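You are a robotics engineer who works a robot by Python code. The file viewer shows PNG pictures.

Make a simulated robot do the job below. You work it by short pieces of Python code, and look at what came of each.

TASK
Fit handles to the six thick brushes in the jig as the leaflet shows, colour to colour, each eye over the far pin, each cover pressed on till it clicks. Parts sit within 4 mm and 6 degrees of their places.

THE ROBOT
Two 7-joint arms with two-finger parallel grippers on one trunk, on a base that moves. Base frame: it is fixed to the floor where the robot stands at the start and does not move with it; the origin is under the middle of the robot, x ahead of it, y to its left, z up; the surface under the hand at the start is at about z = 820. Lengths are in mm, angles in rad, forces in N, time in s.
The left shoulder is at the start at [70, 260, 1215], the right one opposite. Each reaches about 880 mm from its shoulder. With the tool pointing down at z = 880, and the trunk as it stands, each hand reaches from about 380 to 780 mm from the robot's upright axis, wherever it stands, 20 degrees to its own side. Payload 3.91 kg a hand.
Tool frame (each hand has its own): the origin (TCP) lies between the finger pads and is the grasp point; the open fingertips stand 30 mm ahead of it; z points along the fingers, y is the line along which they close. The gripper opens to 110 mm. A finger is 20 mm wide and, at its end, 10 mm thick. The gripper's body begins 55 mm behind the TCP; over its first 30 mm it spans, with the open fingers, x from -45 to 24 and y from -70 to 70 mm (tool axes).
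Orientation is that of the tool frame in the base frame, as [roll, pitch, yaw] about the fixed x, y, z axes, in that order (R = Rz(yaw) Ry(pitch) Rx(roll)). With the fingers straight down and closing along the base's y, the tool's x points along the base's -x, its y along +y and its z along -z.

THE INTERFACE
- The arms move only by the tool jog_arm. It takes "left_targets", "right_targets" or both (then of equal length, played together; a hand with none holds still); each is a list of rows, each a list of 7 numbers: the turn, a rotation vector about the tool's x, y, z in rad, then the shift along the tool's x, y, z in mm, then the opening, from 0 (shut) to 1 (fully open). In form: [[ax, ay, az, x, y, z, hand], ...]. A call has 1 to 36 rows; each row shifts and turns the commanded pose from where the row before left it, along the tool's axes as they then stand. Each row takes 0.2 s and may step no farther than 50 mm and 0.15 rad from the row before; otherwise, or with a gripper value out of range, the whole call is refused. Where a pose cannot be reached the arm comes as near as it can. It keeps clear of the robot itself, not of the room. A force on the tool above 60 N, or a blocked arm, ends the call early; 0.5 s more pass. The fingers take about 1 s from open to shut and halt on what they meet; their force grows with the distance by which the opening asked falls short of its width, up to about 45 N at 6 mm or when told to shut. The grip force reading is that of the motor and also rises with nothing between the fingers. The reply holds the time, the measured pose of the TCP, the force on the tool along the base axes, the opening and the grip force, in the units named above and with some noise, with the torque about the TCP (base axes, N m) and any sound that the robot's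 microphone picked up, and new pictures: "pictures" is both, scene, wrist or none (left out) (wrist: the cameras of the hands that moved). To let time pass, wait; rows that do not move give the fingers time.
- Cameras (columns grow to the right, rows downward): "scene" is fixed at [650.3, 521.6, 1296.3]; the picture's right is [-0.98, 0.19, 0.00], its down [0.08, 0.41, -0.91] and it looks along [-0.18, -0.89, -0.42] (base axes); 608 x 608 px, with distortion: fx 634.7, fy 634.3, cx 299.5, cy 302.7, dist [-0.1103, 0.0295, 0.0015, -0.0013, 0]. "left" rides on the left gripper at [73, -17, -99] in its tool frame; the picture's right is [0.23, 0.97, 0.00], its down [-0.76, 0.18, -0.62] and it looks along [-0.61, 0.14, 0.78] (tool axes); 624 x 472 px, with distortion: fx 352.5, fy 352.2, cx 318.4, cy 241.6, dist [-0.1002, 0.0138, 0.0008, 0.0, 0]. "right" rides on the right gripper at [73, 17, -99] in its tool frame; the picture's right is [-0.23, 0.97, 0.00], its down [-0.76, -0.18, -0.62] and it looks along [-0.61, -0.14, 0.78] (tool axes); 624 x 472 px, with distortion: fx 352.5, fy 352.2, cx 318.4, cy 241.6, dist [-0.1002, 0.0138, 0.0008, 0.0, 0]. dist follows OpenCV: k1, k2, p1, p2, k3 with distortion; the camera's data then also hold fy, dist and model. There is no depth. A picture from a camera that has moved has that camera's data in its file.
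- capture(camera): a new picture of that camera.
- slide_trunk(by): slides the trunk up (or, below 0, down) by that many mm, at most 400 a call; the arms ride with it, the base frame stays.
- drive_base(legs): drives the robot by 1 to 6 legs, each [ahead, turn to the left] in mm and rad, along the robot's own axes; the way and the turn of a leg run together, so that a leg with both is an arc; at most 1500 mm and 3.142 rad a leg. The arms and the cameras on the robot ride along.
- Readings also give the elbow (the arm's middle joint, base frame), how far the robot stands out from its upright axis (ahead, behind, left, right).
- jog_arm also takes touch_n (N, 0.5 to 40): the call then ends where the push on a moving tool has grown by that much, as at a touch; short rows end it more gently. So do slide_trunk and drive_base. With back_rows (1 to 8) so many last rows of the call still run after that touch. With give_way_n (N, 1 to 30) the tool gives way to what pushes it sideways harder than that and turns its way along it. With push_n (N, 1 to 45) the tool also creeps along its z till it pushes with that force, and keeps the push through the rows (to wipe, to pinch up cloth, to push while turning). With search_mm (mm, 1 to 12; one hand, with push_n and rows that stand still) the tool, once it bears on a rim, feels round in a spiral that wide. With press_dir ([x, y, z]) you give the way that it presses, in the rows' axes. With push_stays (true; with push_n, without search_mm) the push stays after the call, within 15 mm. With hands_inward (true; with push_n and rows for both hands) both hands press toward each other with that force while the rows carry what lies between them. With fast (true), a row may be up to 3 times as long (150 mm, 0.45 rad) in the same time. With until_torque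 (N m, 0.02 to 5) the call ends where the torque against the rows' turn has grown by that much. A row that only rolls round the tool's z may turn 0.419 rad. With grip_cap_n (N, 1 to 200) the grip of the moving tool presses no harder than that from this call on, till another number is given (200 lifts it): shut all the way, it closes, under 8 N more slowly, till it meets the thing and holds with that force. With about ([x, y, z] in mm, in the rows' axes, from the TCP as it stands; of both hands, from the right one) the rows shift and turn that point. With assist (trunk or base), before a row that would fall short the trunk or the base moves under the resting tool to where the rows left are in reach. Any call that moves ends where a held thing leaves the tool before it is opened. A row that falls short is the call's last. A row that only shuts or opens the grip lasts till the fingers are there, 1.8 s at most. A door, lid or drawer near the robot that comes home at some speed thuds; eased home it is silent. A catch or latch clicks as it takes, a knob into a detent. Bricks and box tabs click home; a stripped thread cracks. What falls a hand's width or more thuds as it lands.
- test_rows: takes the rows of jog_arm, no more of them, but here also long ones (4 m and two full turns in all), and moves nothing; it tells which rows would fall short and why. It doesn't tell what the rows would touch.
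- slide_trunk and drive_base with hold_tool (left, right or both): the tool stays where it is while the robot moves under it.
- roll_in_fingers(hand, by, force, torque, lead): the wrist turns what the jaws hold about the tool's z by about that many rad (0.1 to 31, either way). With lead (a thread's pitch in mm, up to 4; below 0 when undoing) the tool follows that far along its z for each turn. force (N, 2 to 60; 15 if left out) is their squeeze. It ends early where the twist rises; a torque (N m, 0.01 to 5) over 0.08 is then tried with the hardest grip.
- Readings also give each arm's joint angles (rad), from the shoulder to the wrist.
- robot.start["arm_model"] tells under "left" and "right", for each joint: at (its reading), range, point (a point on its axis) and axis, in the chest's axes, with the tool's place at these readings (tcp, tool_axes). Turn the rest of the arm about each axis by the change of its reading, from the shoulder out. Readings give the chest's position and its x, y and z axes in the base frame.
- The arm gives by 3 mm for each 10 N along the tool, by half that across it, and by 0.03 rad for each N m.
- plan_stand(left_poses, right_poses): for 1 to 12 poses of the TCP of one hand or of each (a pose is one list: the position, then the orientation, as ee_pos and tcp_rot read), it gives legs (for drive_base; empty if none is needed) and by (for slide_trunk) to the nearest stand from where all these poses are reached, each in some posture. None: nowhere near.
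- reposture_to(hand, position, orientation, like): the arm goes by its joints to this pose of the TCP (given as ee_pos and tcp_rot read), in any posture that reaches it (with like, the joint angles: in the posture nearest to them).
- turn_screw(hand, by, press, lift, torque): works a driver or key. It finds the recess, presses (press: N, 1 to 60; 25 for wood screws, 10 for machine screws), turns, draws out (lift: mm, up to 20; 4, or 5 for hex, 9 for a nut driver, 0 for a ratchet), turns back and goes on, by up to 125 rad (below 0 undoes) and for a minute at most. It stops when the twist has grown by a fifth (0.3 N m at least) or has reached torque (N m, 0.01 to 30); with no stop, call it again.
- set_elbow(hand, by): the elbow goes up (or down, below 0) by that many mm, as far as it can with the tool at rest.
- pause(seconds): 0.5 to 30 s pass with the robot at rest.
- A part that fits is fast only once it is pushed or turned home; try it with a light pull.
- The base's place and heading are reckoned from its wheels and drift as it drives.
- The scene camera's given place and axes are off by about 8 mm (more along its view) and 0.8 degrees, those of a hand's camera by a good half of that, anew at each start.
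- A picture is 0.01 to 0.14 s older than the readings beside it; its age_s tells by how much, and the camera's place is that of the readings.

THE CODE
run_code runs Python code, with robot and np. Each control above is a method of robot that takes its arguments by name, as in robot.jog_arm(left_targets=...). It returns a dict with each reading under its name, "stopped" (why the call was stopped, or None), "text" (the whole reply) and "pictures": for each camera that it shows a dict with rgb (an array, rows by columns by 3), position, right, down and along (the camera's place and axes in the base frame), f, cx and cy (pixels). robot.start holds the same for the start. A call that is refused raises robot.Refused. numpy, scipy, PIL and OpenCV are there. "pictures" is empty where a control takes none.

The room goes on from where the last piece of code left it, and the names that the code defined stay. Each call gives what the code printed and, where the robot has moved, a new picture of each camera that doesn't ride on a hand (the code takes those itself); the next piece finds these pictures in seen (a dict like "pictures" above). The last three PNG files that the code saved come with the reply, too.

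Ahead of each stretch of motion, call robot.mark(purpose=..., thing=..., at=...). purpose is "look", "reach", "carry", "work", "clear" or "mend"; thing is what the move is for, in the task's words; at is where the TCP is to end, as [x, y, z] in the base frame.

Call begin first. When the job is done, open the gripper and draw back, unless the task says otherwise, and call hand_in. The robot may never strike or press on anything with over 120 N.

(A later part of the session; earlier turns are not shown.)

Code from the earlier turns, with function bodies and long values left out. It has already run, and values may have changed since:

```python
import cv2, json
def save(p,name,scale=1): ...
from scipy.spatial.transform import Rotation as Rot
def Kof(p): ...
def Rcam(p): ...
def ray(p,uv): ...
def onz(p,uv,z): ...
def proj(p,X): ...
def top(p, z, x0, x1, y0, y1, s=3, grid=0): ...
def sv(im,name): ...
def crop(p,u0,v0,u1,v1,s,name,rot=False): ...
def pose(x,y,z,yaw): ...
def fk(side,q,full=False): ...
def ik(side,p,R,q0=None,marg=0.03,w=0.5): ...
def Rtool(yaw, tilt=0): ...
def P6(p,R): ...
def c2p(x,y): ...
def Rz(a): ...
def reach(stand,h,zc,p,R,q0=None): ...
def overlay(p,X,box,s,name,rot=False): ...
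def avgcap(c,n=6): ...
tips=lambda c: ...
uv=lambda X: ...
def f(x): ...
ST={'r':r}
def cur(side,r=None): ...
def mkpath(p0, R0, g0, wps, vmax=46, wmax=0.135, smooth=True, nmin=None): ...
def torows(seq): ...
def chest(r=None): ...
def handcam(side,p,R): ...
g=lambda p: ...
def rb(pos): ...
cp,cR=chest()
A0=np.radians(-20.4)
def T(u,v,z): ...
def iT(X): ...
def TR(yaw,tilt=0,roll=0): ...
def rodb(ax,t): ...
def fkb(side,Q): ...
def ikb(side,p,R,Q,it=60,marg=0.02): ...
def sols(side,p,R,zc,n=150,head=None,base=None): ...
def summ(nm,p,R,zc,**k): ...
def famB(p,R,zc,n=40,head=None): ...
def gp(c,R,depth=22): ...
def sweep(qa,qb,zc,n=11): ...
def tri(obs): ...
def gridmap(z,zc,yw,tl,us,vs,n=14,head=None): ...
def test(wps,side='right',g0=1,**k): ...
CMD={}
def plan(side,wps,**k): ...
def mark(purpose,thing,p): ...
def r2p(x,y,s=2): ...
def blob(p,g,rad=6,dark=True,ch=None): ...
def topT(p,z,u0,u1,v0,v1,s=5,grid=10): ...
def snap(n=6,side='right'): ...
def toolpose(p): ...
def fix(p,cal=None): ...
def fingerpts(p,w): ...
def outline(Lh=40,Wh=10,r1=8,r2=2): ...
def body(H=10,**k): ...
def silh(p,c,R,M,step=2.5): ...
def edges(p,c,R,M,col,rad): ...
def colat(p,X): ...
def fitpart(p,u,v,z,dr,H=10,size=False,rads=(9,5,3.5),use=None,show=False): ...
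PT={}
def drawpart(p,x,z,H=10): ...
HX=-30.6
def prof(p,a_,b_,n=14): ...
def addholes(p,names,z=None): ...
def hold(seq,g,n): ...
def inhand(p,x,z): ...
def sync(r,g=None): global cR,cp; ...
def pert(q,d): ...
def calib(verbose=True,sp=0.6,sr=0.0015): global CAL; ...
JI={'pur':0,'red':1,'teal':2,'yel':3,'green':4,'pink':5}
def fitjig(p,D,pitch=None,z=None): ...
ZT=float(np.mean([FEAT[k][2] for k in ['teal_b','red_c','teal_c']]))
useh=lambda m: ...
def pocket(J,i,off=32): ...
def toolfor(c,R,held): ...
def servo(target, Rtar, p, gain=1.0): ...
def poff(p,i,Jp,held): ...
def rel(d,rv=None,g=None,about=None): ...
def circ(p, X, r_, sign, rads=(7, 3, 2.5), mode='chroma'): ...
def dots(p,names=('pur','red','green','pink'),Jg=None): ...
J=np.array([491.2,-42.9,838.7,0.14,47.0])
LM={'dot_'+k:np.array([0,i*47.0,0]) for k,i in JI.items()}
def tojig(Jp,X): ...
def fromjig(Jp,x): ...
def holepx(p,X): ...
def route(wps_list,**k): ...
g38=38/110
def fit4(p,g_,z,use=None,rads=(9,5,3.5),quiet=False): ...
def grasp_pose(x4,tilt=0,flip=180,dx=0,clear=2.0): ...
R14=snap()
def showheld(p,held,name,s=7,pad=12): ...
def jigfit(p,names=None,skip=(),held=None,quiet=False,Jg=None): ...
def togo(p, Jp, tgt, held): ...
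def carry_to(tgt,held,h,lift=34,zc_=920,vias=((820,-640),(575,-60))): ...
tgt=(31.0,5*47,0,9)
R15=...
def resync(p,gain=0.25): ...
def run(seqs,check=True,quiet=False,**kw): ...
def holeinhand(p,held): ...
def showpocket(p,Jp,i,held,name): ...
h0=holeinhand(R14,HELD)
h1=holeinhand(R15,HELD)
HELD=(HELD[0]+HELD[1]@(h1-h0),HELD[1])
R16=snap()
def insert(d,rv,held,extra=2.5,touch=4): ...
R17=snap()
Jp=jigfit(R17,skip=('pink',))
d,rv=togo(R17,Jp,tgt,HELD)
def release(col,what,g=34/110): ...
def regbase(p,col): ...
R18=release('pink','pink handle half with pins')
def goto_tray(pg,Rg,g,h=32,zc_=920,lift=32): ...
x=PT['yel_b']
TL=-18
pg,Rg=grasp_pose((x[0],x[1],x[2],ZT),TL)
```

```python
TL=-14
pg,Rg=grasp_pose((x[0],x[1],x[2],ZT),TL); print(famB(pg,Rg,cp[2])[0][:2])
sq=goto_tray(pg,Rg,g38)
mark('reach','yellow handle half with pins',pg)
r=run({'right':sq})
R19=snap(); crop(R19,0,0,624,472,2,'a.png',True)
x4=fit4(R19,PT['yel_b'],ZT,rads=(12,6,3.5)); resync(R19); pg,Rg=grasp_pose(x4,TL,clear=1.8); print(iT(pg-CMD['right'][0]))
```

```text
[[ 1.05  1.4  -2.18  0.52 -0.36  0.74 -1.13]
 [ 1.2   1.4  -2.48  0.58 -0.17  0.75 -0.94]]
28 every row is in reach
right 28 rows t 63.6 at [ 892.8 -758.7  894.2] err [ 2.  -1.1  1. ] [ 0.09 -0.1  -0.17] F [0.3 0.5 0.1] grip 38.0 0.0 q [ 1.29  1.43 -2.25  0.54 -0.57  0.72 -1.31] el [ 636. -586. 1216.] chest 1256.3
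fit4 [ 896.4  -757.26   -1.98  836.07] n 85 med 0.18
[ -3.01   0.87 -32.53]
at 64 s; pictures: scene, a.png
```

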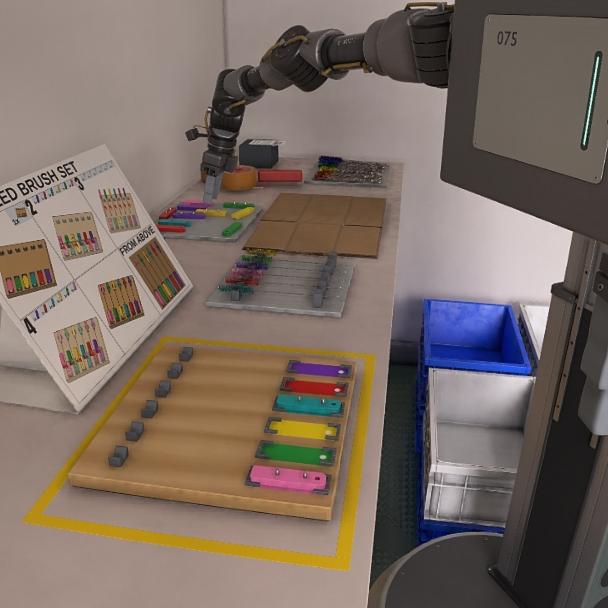

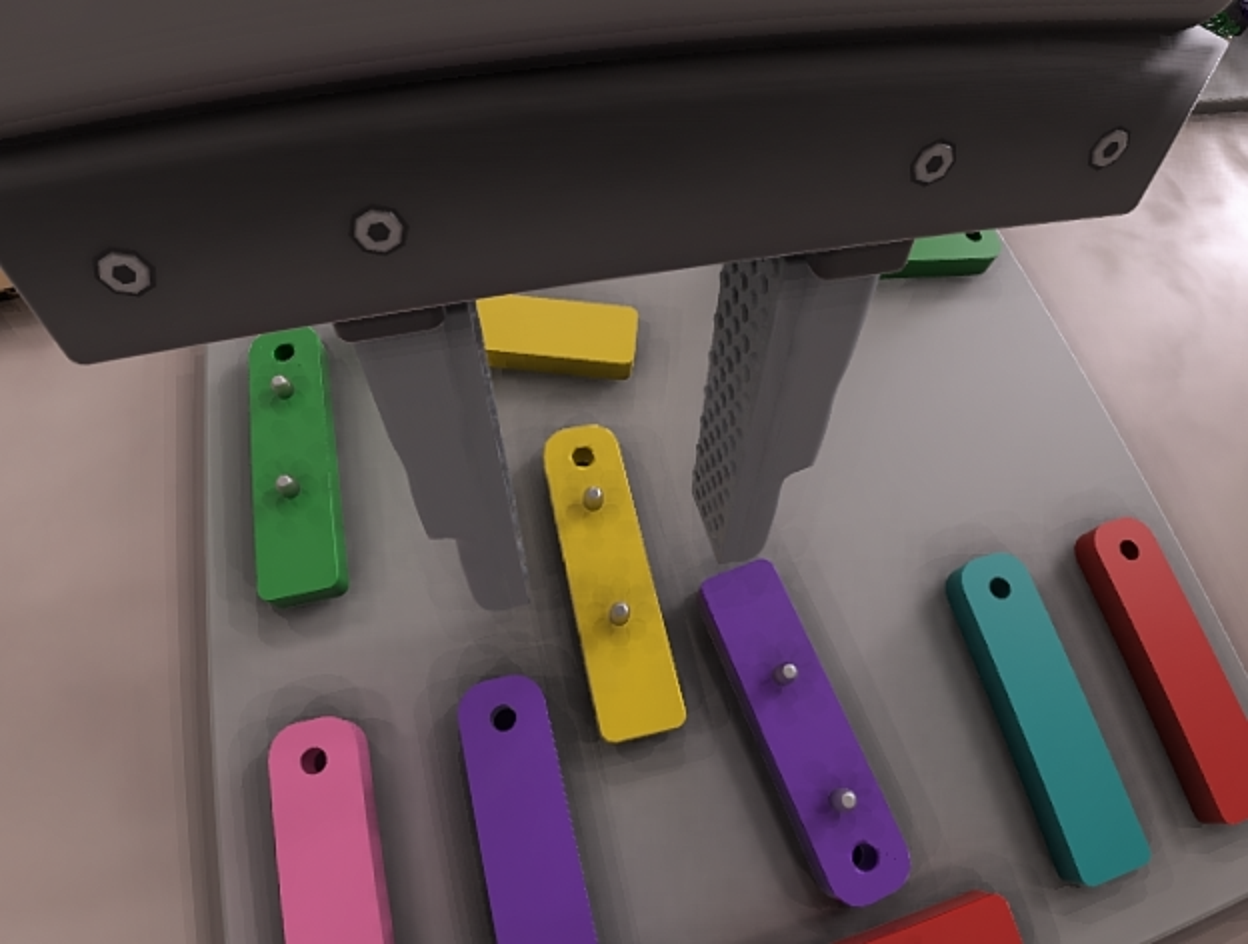

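```python
for k,(h,e) in {'pur_c':((504,717),(550,944)),'pink_c':((313,760),(336,944))}.items():
    hp=iT(onz(fix(R19),r2p(*h),ZT)[0]); e_=iT(onz(fix(R19),r2p(*e),ZT)[0]); dv=(e_-hp)/np.linalg.norm(e_-hp); c_=hp+30.7*dv
    print(k,end=' '); PT[k]=fitpart(R19,c_[0],c_[1],ZT,np.degrees(np.arctan2(dv[1],dv[0])),H=0.01)
for k in ['green_b','pur_b']: print(k,end=' '); PT[k]=fitpart(R19,*PT[k][:2],ZT,PT[k][2],H=0.01)
GONE={'teal_b','pink_b'}
def clearance(pg,Rg,w,me):
    F=np.array([(x,s*(w/2+y),z) for x in np.linspace(-10,10,9) for s in(-1,1) for y in(0,5,10) for z in np.arange(10,31,2.5)])@Rg.T+pg
    F=F[F[:,2]<ZT+1]; out={}
    for k,x in PT.items():
        if k in GONE or k==me: continue
        l=(F-T(x[0],x[1],ZT))@Rz(A0+np.radians(x[2])); dd=np.hypot(np.clip(abs(l[:,0])-40,0,None),np.clip(abs(l[:,1])-10,0,None)).min()
        if dd<15: out[k]=round(dd,1)
    return out
pg,Rg=grasp_pose(x4,TL,dx=-7,clear=1.8); print(clearance(pg,Rg,34,'yel_b'))
useh=lambda m:(m[:,0]>14)|(m[:,1]>5)&(m[:,0]<-22)|(m[:,0]<-33)&(m[:,1]>-1)
def grip(pg,Rg,x4,w=33,use=useh):
    pc=CMD['right'][0]
    sq=plan('right',[(pg+[0,0,14],Rg,w/110,10),(pg,Rg,w/110,7)])
    run({'right':hold(hold(sq,w/110,1),0,1)})
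    p=snap(); xh=fit4(p,x4[:3],x4[3],use=use); held=inhand(p,xh,xh[3]); showheld(p,held,'a.png',5); print('hole',holeinhand(p,held))
    return p,held
R20,HELD=grip(pg,Rg,x4); GONE.add('yel_b')
```

```text
pur_c fit [ 955.77 -789.44   -0.73   40.     10.  ] n 48 med 0.07  hole in part [-30.64   0.02]
pink_c fit [ 955.24 -832.2    -0.67   40.     10.  ] n 39 med 0.1  hole in part [-30.73   0.1 ]
green_b fit [ 845.76 -830.7    -0.71   40.     10.  ] n 55 med 0.13  hole in part [-30.5    0.06]
pur_b fit [ 944.1  -722.74  186.41   39.99    9.98] n 83 med 0.09  hole in part [-30.35  -0.09]
{'pur_b': np.float64(4.6)}
right 8 rows t 65.9 at [ 882.2 -756.8  860.9] err [ 0.1 -0.1  0.5] [ 0.09 -0.1  -0.  ] F [-0.7  0.6 -1.3] grip 18.5 44.7 q [ 1.09  1.43 -2.2   0.59 -0.37  0.7  -1.15] el [ 633. -591. 1203.] chest 1256.3
fit4 [ 897.49 -758.36   -2.19  836.69] n 47 med 0.26
in hand [ 8.22 -0.41 27.08] x-axis [0.97 0.   0.24] z [ 0.24 -0.   -0.97]
hole [-30.71   0.     0.  ]
at 66 s; pictures: scene, a.png
```

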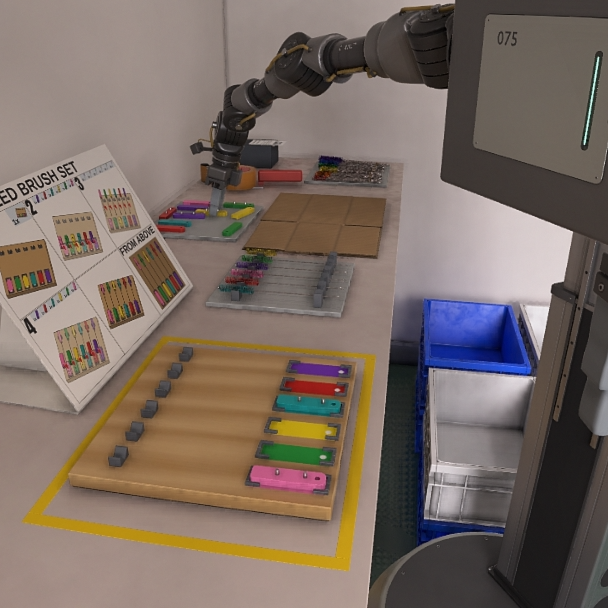

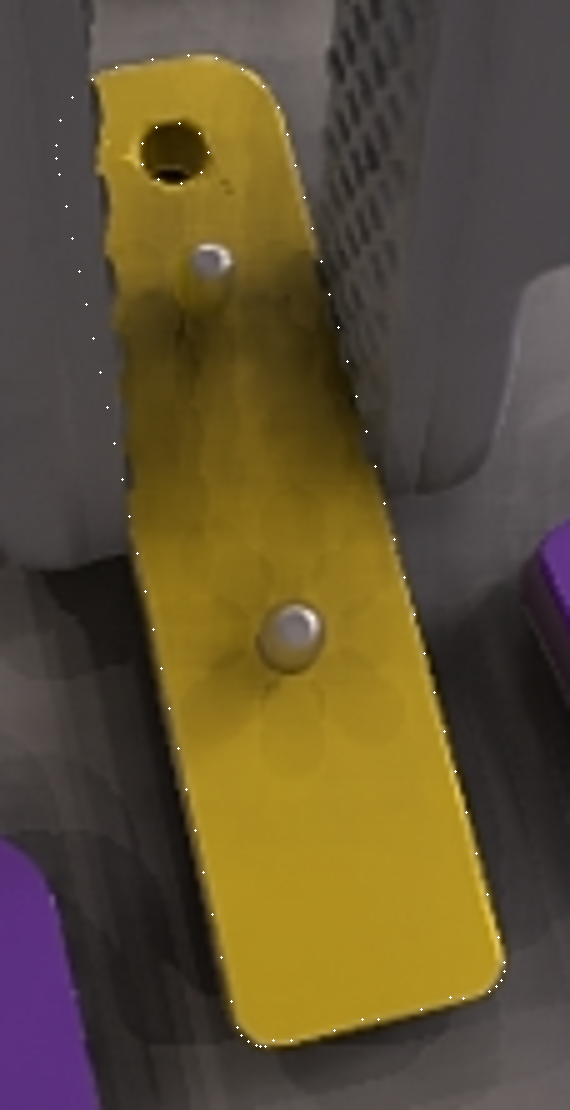

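```python
def bring(col,what,pheld,h=16,**k):
    global HELD,tgt,Jp,d,rv,H0
    H0=holeinhand(pheld,HELD); resync(pheld,0.0)
    tgt=(31.0,JI[col]*47,0,9)
    sq,pt=carry_to(tgt,HELD,h,**k)
    if sq is None: raise RuntimeError('no route')
    mark('carry',what,pt); run({'right':hold(sq,0,1) if len(sq)<37 else sq})
    return look(col)
def look(col,name='a.png'):
    global HELD,Jp,d,rv
    p=snap(); h1=holeinhand(p,HELD); print('hole shift',h1-H0)
    if np.linalg.norm(h1-H0)<1.0: HELD=(HELD[0]+HELD[1]@(h1-H0),HELD[1])
    Jp=jigfit(p,skip=(col,)); d,rv=togo(p,Jp,tgt,HELD); resync(p,0.0)
    a_=showpocket(p,Jp,JI[col],HELD,None); b_=showheld(p,HELD,None,4); im=np.zeros((max(a_.shape[0],b_.shape[0]),a_.shape[1]+b_.shape[1],3),np.uint8)
    im[:a_.shape[0],:a_.shape[1]]=a_; im[:b_.shape[0],a_.shape[1]:]=b_; sv(im,name); return p
def near(col,h=6.5):
    run({'right':hold(plan('right',[rel(d+[0,0,h],rv*[0,0,1],0,HELD[0])],vmax=4),0,1)})
    return look(col,'b.png')
p=bring('yel','yellow handle half with pins',R20)
if np.linalg.norm(d[:2])<9 and -20<d[2]<-11: p=near('yel')
```

```text
29 every row is in reach
right 30 rows t 72.2 at [505.2  98.6 886.8] err [-2.2  1.  -1.2] [ 0.09 -0.21 -0.29] F [-0.   0.1  0.3] grip 18.5 44.8 q [ 1.66 -0.24 -2.1   1.78 -1.23 -0.16  1.05] el [ 600.  -16. 1269.] chest 1254.3
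hole shift [ 0.13  0.03 -0.  ]
jig [491.72 -41.67 839.37   0.27] ['dot_red', 'hole_teal', 'hole_pink'] res px 0.14
to go [  1.04  -1.12 -14.09] turn [-0.23  0.02  0.37]
right 4 rows t 73.1 at [506.9  98.3 878.9] err [-0.5 -0.5 -0.3] [ 0.15 -0.15 -0.13] F [-0.6  0.1 -0.3] grip 18.5 45.1 q [ 1.64 -0.24 -2.11  1.77 -1.22 -0.17  1.03] el [ 603.  -21. 1267.] chest 1254.3
hole shift [-0.01 -0.01  0.  ]
jig [491.48 -42.87 838.25   0.26] ['dot_red', 'hole_teal', 'hole_pink'] res px 0.17
to go [-0.44 -0.39 -6.94] turn [-0.1   0.06 -0.16]
at 73 s; pictures: scene, a.png, b.png
```

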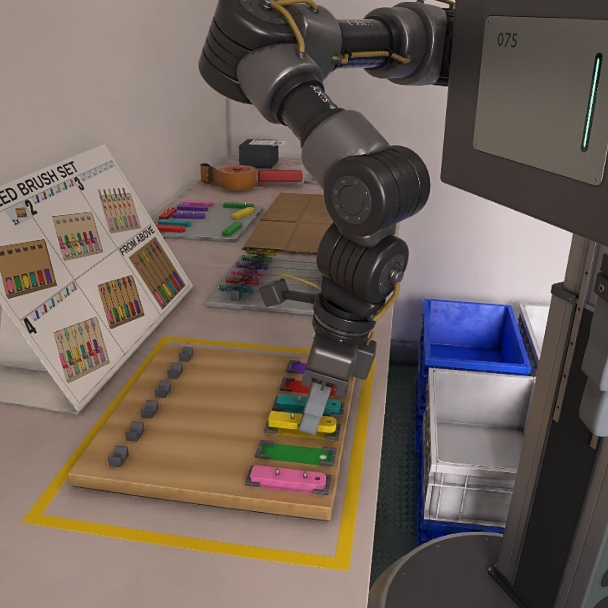

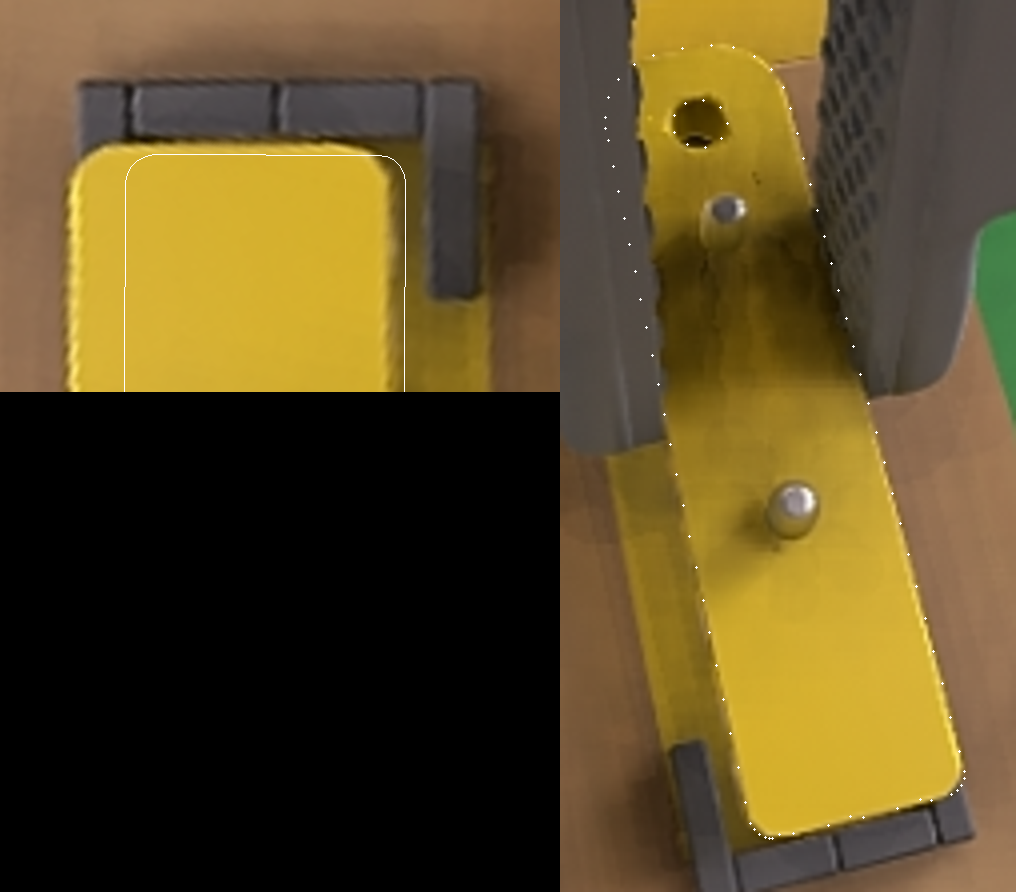

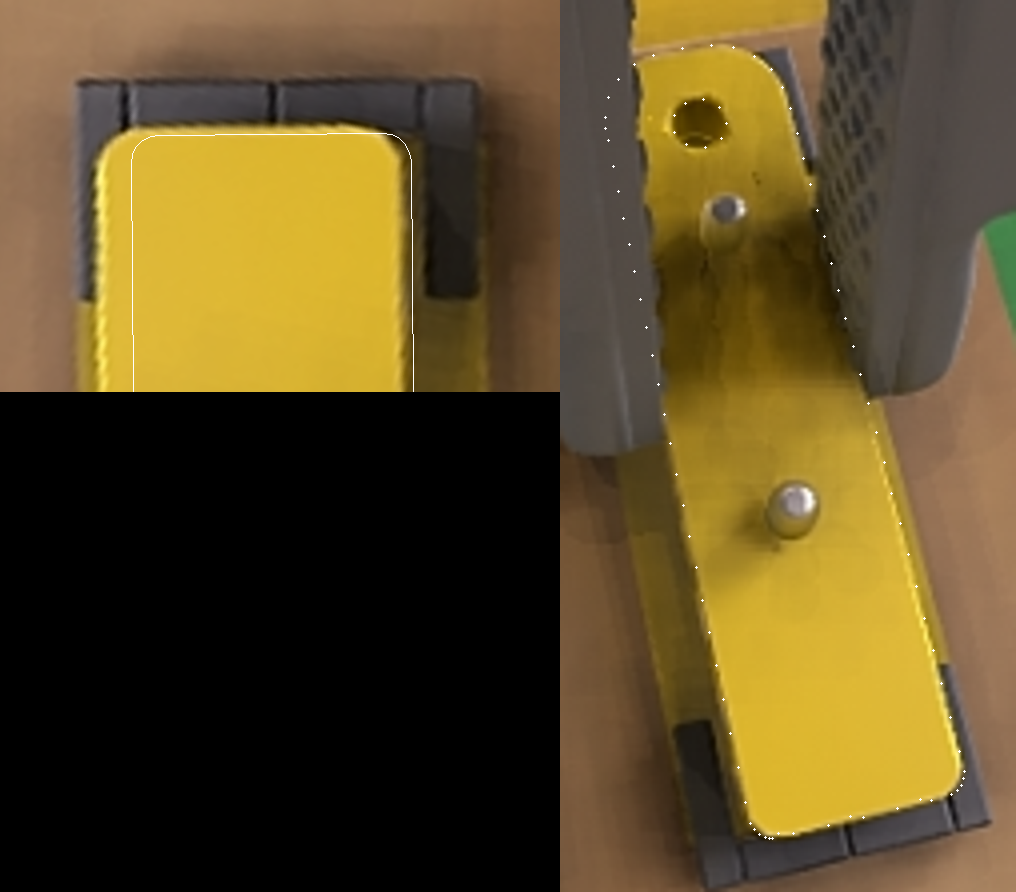

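```python
d=d+T(0,0.25,0)
r=insert(d,rv*0,HELD); p=look('yel')
```

```text
right 8 rows t 75.4 at [506.6  98.5 871.2] err [-0.6  0.6  2.2] [ 0.15 -0.15 -0.13] F [ 1.1 -1.   1.7] grip 18.5 45.3 q [ 1.62 -0.25 -2.12  1.76 -1.21 -0.18  1.03] el [ 602.  -17. 1257.] chest 1254.3
  | stopped in row 8 (right hand): the force on the tool changed by as much as was asked; the commanded pose now lies on the row's line, as far along as the tool got
hole shift [-0.02 -0.03 -0.  ]
jig [491.97 -43.06 839.01   0.22] ['dot_red', 'hole_teal', 'hole_pink'] res px 0.1
to go [ 0.71 -0.37 -0.3 ] turn [-0.08  0.03 -0.18]
at 75 s; pictures: scene, a.png
```

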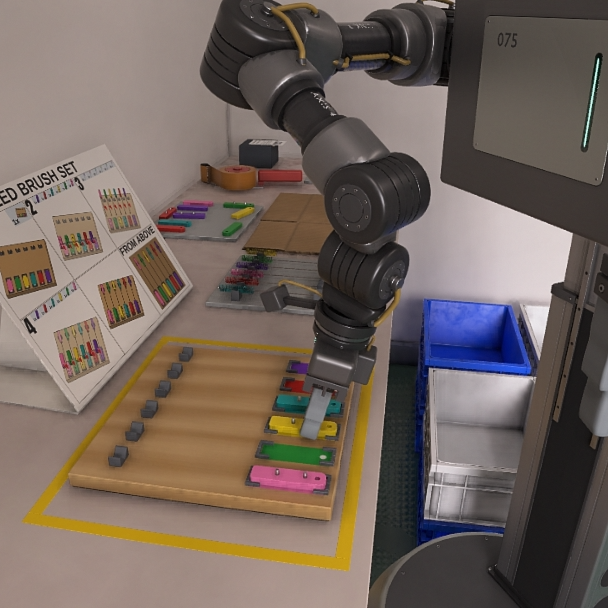

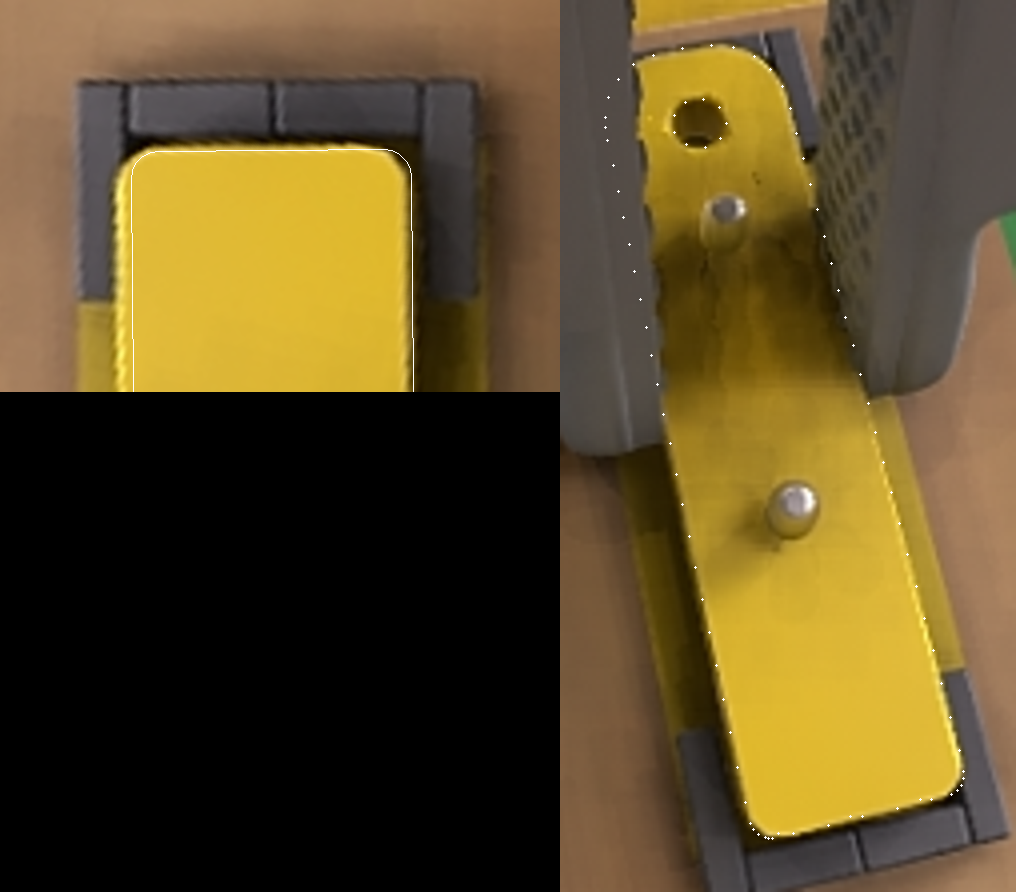

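```python
p=release('yel','yellow handle half with pins'); regbase(p,'yel')
def mintilt(x,flip,sg,dx,zc,ts=range(0,55,2),bend=0.25):
    for t in ts:
        pg,Rg=grasp_pose((x[0],x[1],x[2],ZT),sg*t,flip,dx); Q,em=famB(pg,Rg,zc,24)
        if len(Q) and Q[:,3].max()>bend: return sg*t,Q[np.argmax(Q[:,3])]
def jigok(i,tilt,zc,yaw=180,dx=0,dz=0):
    c=iT(fromjig(J,[31,47*i,9+dz])); out=[]
    for h in (0,48):
        pg,Rg=grasp_pose((c[0],c[1],0,c[2]+h),tilt,yaw,dx); Q,em=famB(pg,Rg,zc,24); out.append(len(Q) if len(Q) else -round(em))
    return out
for zc in [1255,1200,1150,1100]:
    print(zc,'green',mintilt(PT['green_b'],180,-1,-5,zc),'\n     pur',mintilt(PT['pur_b'],180,1,10,zc))
for t in [-14,-18,-22,-26]: print('green pocket',t,jigok(4,t,1255,dx=-5),jigok(4,t,1200,dx=-5))
for t in [15,25,35]: print('pur pocket',t,jigok(0,t,1255,dx=10))
```

```text
jig [492.07 -43.13 839.05   0.22] ['dot_red', 'hole_teal', 'hole_pink'] res px 0.2
hole [-0.52  0.29  9.  ] 2.969551438021195 0.05195132928387736
fit4 [521.91  98.2    0.59 848.73] n 79 med 0.23
base in jig [-0.62  0.21  0.68] 0.37396546020417165
1255 green (-30, array([ 2.95,  2.06, -1.45,  0.3 , -0.89, -0.88,  2.98])) 
     pur (14, array([ 1.08,  1.29, -2.44,  0.4 , -0.06,  0.87,  2.22]))
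1200 green (-8, array([ 0.82,  1.45, -2.29,  0.31, -0.  ,  1.09, -0.88])) 
     pur (10, array([ 1.34,  1.27, -2.54,  0.34, -0.47,  0.99,  1.9 ]))
1150 green (-10, array([ 1.41,  1.46, -2.55,  0.26, -0.67,  1.07, -1.5 ])) 
     pur (12, array([ 1.59,  1.29, -2.55,  0.32, -0.83,  0.92,  1.56]))
1100 green (-22, array([ 1.03,  1.75, -1.4 ,  0.6 , -1.05,  0.51, -1.9 ])) 
     pur (16, array([ 1.93,  1.33, -2.55,  0.35, -1.09,  0.72,  1.29]))
green pocket -14 [24, 20] [23, 22]
green pocket -18 [24, 22] [23, 23]
green pocket -22 [21, 24] [23, 23]
green pocket -26 [-8, -8] [-8, -5]
pur pocket 15 [22, 20]
pur pocket 25 [22, 23]
pur pocket 35 [24, 23]
at 76 s; pictures: scene, a.png
```

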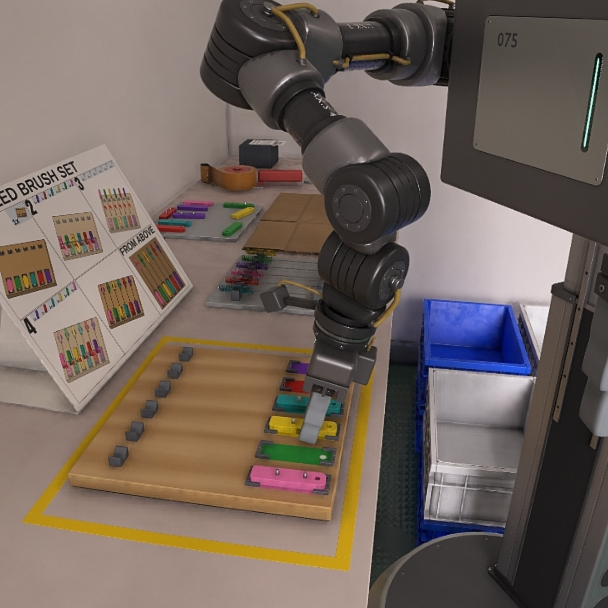

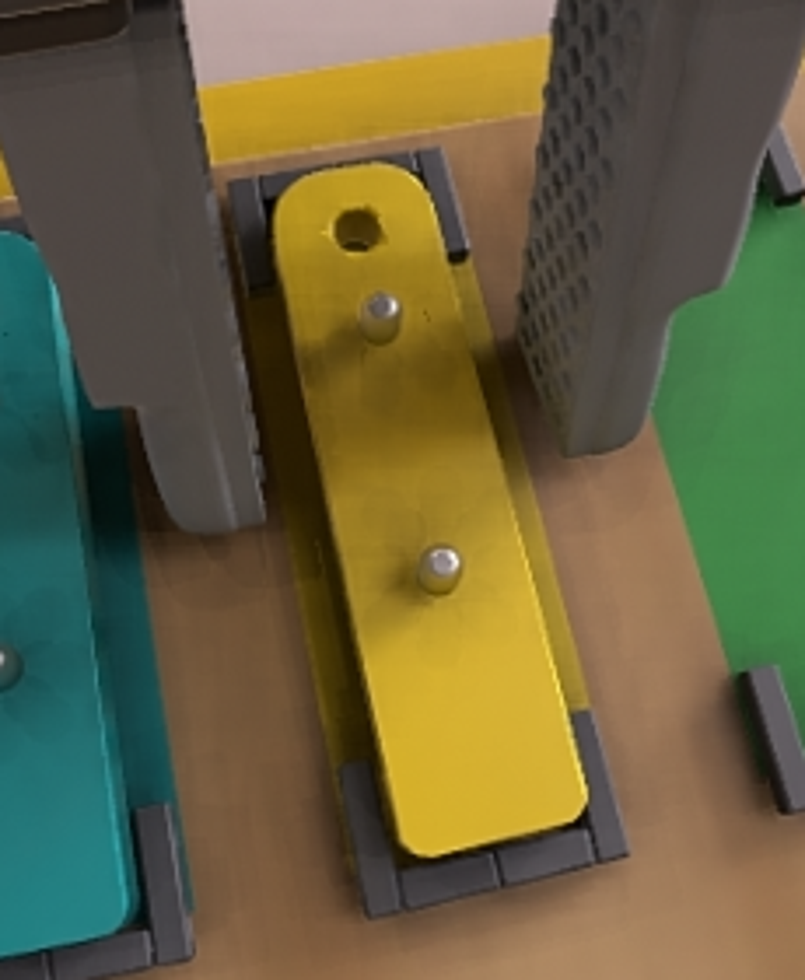

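```python
x=PT['green_b']
def tryreach(pg,Rg,g,h=32,**k):
    sq=goto_tray(pg,Rg,g,h,**k)
    if sq is None: return None
    sq2=sq+mkpath(sq[-1][0],Rg,g,[(pg+T(3,-3,-2),Rg,g)],smooth=False)[1:]
    t=robot.test_rows(right_targets=torows(sq2))['text']; print('  grasp:',t[:170]); return sq if 'every' in t else None
for TL in [-14,-17,-20]:
    pg,Rg=grasp_pose((x[0],x[1],x[2],ZT),TL,dx=-5); sq=tryreach(pg,Rg,g38)
    if sq: break
print(TL,clearance(pg,Rg,34,'green_b'))
```

```text
27 right hand would fall short: row 9, 10, 11, 12, 13, 14, 15, 16, 17, 18 (row 9: joint 3, 4 at its end (1 is at the shoulder); short by 8.0 mm and 0.0 r
28 right hand would fall short: row 28 (row 28: joint 3 at its end (1 is at the shoulder); short by 4.0 mm and 0.0 rad; another posture of the arm reache
28 every row is in reach
  grasp: right hand would fall short: row 29 (row 29: the arm is stretched; short by 8.0 mm and 0.0 rad; the last pose is in reach with the trunk moved by -50.0 mm; with assist th
27 right hand would fall short: row 9, 10, 11, 12, 13, 14, 15, 16, 17, 18, 19, 20 (row 9: joint 3, 4 at its end (1 is at the shoulder); short by 12.0 mm 
28 every row is in reach
  grasp: right hand would fall short: row 29 (row 29: joint 3 at its end (1 is at the shoulder); short by 33.0 mm and 0.0 rad; another posture of the arm reaches the last pose; wi
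27 right hand would fall short: row 9, 10, 11, 12, 13, 14, 15, 16, 17, 18, 19, 20, 21 (row 9: joint 3, 4 at its end (1 is at the shoulder); short by 16.0
28 every row is in reach
  grasp: right hand would fall short: row 29 (row 29: joint 3 at its end (1 is at the shoulder); short by 31.0 mm and 0.0 rad; another posture of the arm reaches the last pose; wi
-20 {'yel_c': np.float64(10.0)}
at 76 s; pictures: scene
```

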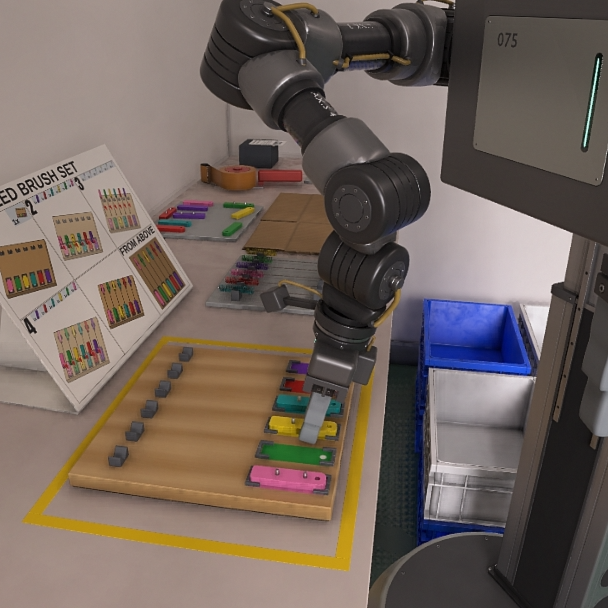

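```python
TL=-14
pg,Rg=grasp_pose((x[0],x[1],x[2],ZT),TL,dx=0); print(clearance(pg,Rg,34,'green_b'))
def goto_tray(pg,Rg,g,h=32,zc_=920,lift=32,margin=True):
    pc,Rc,gc=CMD['right']; a_=iT(pc); b_=iT(pg); dv=(b_-a_)*[1,1,0]; dv/=np.linalg.norm(dv)
    def at(s): return Rc@Rot.from_rotvec(s*Rot.from_matrix(Rc.T@Rg).as_rotvec()).as_matrix()
    up=(pc+[0,0,lift],Rc,None,16); p1=a_+70*dv; p2=b_-60*dv; end=[(pg+[0,0,h],Rg,g,30)]
    zz=max(zc_,a_[2]+lift+8); z2=max(zc_,b_[2]+h)
    opts=[[up,(T(p1[0],p1[1],zz),at(0.05),g),(T(p2[0],p2[1],z2),Rg,g)]+end]
    for um,dz,sm in [(735,0,.5),(750,0,.5),(740,-10,.4),(720,-10,.6),(760,-10,.5)]:
        opts.append([up,(T(max(p1[0],a_[0]+35),p1[1],zz),at(0.05),g),(T(um,-300,zc_+dz),at(sm),g),(T(p2[0],p2[1],z2),Rg,g)]+end)
    for wps in opts:
        sq=plan('right',wps)
        if len(sq)>36: print('long'); continue
        sq2=sq+mkpath(sq[-1][0],Rg,g,[(sq[-1][0]+T(3,-3,-3),Rg,g)],smooth=False)[1:]
        t=robot.test_rows(right_targets=torows(sq2 if margin else sq))['text']; print(len(sq)-1,t[:150])
        if 'every' in t: return sq
sq=goto_tray(pg,Rg,g38,h=60)
mark('reach','green handle half with pins',pg)
r=run({'right':sq})
p=snap(); crop(p,0,0,624,472,2,'a.png',True)
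x4=fit4(p,PT['green_b'],ZT,rads=(12,6,3.5)); resync(p,0); pg,Rg=grasp_pose(x4,TL,clear=1.8); print(iT(pg-CMD['right'][0]),clearance(pg,Rg,34,'green_b'))
```

```text
{}
27 right hand would fall short: row 9, 10, 11, 12, 13, 14, 15, 16, 17 (row 9: joint 3, 4 at its end (1 is at the shoulder); short by 6.0 mm and 0.0 rad; 
28 every row is in reach
right 28 rows t 82.0 at [ 838.2 -829.9  922.4] err [-0.3  0.8  1.2] [-0.03 -0.15  0.19] F [ 0.4  0.3 -0.2] grip 37.5 0.1 q [ 1.38  1.54 -2.5   0.49 -0.41  0.88 -1.31] el [ 605. -617. 1226.] chest 1254.3
fit4 [ 847.2  -831.13   -0.71  836.28] n 85 med 0.15
[  1.03  -0.78 -61.46] {}
at 82 s; pictures: scene, a.png
```

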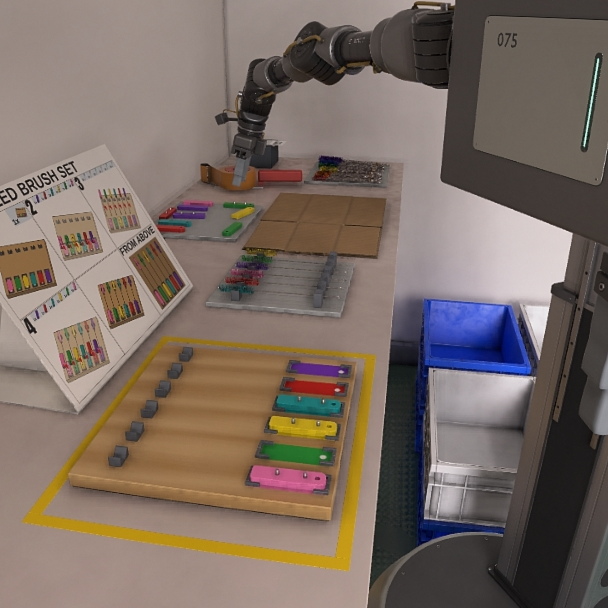

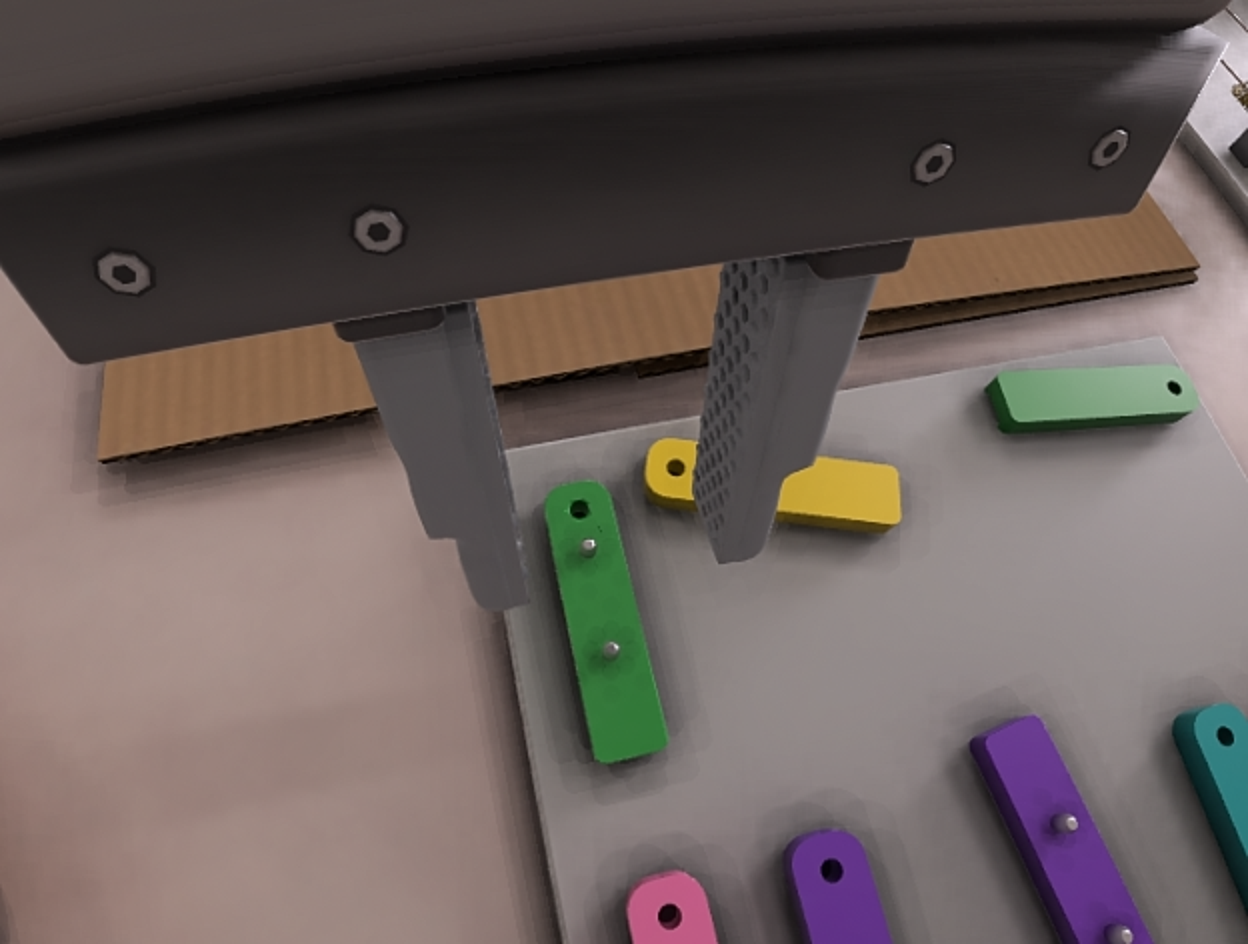

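```python
def trunk(by):
    global cp,cR
    r=robot.slide_trunk(by=float(by)); ST['r']=r; cp,cR=chest(r)
    for s_ in('left','right'): CMD[s_]=(CMD[s_][0]+[0,0,by],CMD[s_][1],CMD[s_][2])
    pm,Rm=cur('right'); print('trunk',cp[2],'t',r['time'],'at',iT(pm).round(1),'F',iT(r['right_contact_force']).round(1),'q',np.array(r['right_joint angles']),r['stopped'])
    return r
def grip2(pg,Rg,x4,w=33,use=useh):
    sq=plan('right',[(pg,Rg,w/110,5)])
    run({'right':hold(hold(sq,w/110,1),0,1)})
    p=snap(); xh=fit4(p,x4[:3],x4[3],use=use); held=inhand(p,xh,xh[3]); showheld(p,held,'a.png',5); print('hole',holeinhand(p,held))
    return p,held
trunk(-55)
p=snap(); x4=fit4(p,x4[:3],x4[3]); resync(p,0); pg,Rg=grasp_pose(x4,TL,clear=1.8); print(iT(pg-CMD['right'][0]))
pH,HELD=grip2(pg,Rg,x4); GONE.add('green_b')
```

```text
trunk 1199.4 t 83.3 at [ 837.7 -832.3  867.1] F [ 0.8  0.9 -0.1] q [ 1.29  1.54 -2.39  0.48 -0.43  0.88 -1.33] None
fit4 [ 846.76 -831.99   -0.69  836.76] n 85 med 0.14
[ 0.5  -0.53 -6.67]
right 5 rows t 84.8 at [ 837.5 -831.6  861. ] err [-2.   0.3 -0.1] [-0.04 -0.21  0.05] F [-1.2  0.7 -0.3] grip 18.7 44.7 q [ 1.23  1.54 -2.4   0.5  -0.31  0.89 -1.22] el [ 604. -618. 1167.] chest 1199.4
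fit4 [ 847.03 -831.19   -0.78  836.67] n 47 med 0.24
in hand [ 1.15 -0.42 25.73] x-axis [0.97 0.   0.25] z [ 0.25  0.   -0.97]
hole [-30.75   0.04   0.  ]
at 85 s; pictures: scene, a.png
```

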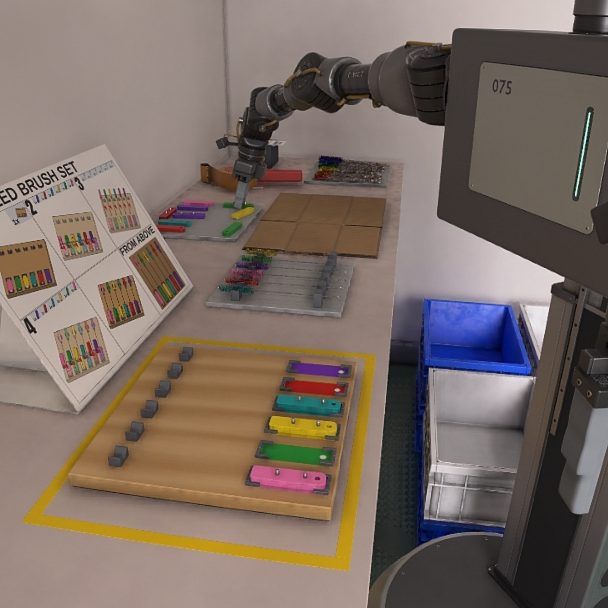

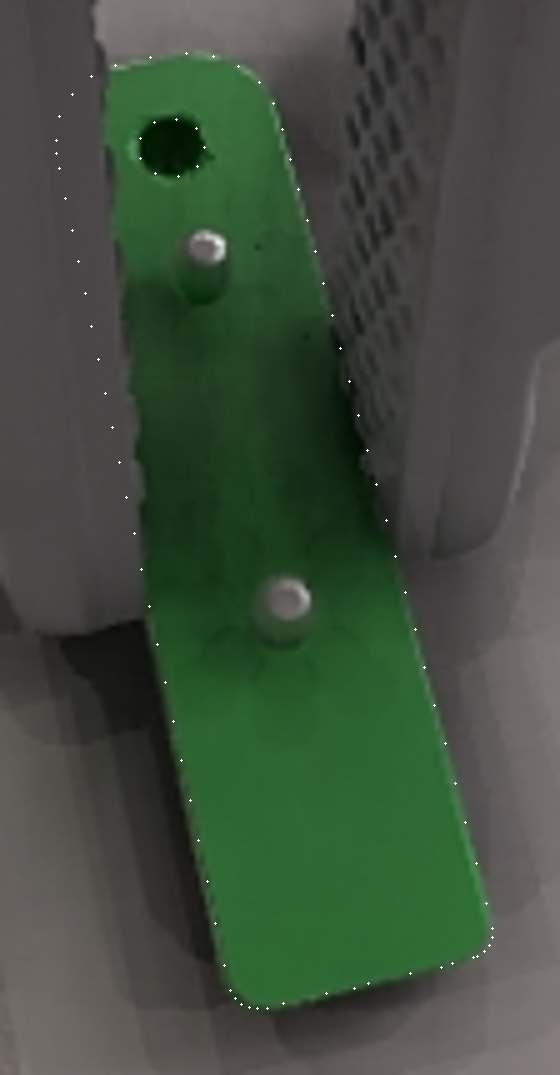

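```python
def carry_to(tgt,held,h,lift=34,zc_=920):
    pt,Rt=toolfor(fromjig(J,[tgt[0],tgt[1],tgt[3]]),Rz(A0+np.radians(J[3]+tgt[2])),held)
    pc,Rc,gc=CMD['right']; a_=iT(pc); b_=iT(pt); dv=(b_-a_)*[1,1,0]; dv/=np.linalg.norm(dv)
    def at(s): return Rc@Rot.from_rotvec(s*Rot.from_matrix(Rc.T@Rt).as_rotvec()).as_matrix()
    up=[(pc+[0,0,lift],Rc,0,16)] if lift else []; p1=a_+70*dv; p2=b_-50*dv; end=[(pt+[0,0,h+14],Rt,0,25),(pt+[0,0,h],Rt,0,10)]
    zb=max(b_[2]+48,min(zc_,b_[2]+h+30))
    opts=[up+[(T(p1[0],p1[1],zc_),at(0.1),0),(T(p2[0],p2[1],zb),Rt,0)]+end]
    for um,dz,sm in [(735,0,.55),(750,0,.55),(740,-10,.4),(720,-10,.6),(760,-10,.5)]:
        opts.append(up+[(T(p1[0],p1[1],zc_),at(0.1),0),(T(um,-300,zc_+dz),at(sm),0),(T(max(p2[0],b_[0]+30),p2[1],zb),Rt,0)]+end)
    for um in (720,750):
        opts.append(up+[(T(770,-620,zc_-10),at(0.25),0),(T(um,-320,zc_-10),at(0.6),0),(T(max(p2[0],b_[0]+30),p2[1],zb),Rt,0)]+end)
    return route(opts),pt
def bring(col,what,pheld,h=16,tr=0,**k):
    global HELD,tgt,Jp,d,rv,H0
    H0=holeinhand(pheld,HELD); resync(pheld,0.0)
    tgt=(30.8,JI[col]*47+0.2,0,9)
    pt,_=toolfor(fromjig(J,[tgt[0],tgt[1],tgt[3]]),Rz(A0+np.radians(J[3])),HELD); mark('carry',what,pt)
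    if tr: trunk(tr); k['lift']=0
    sq,pt=carry_to(tgt,HELD,h,**k)
    if sq is None: raise RuntimeError('no route')
    run({'right':hold(sq,0,1) if len(sq)<37 else sq})
    return look(col)
p=bring('green','green handle half with pins',pH,tr=55)
if np.linalg.norm(d[:2])<9 and -20<d[2]<-11: p=near('green')
```

```text
trunk 1253.0 t 86.1 at [ 839.8 -830.9  916.5] F [-0.   0.1  0.2] q [ 1.16  1.54 -2.32  0.49 -0.34  0.89 -1.25] None
28 right hand would fall short: row 14, 15, 16 (row 14: joint 3, 4 at its end (1 is at the shoulder); short by 35.0 mm and 0.0 rad; another posture of th
29 every row is in reach
right 30 rows t 92.4 at [512.8 145.  887.1] err [-1.3  0.1 -1.3] [ 0.36 -0.06 -0.07] F [ 0.5 -0.8 -0.4] grip 18.7 44.4 q [ 1.65 -0.3  -2.09  1.58 -1.23 -0.09  0.92] el [ 584.   -5. 1265.] chest 1252.8
hole shift [ 0.31 -0.02  0.  ]
jig [490.88 -42.52 839.49   0.21] ['hole_teal', 'hole_yel'] res px 0.05
to go [  1.34   0.62 -15.8 ] turn [-0.37 -0.15  0.26]
right 5 rows t 93.6 at [513.  144.5 878.5] err [-0.3 -0.8 -1.2] [0.25 0.   0.16] F [ 0.  -1.2 -1.1] grip 18.7 45.1 q [ 1.63 -0.3  -2.1   1.56 -1.21 -0.1   0.9 ] el [ 587.   -2. 1260.] chest 1252.8
hole shift [-0.03  0.02 -0.  ]
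jig [490.58 -42.26 838.15   0.17] ['hole_teal', 'hole_yel'] res px 0.02
to go [-0.17 -0.12 -6.59] turn [-0.41 -0.07 -0.36]
at 94 s; pictures: scene, a.png, b.png
```

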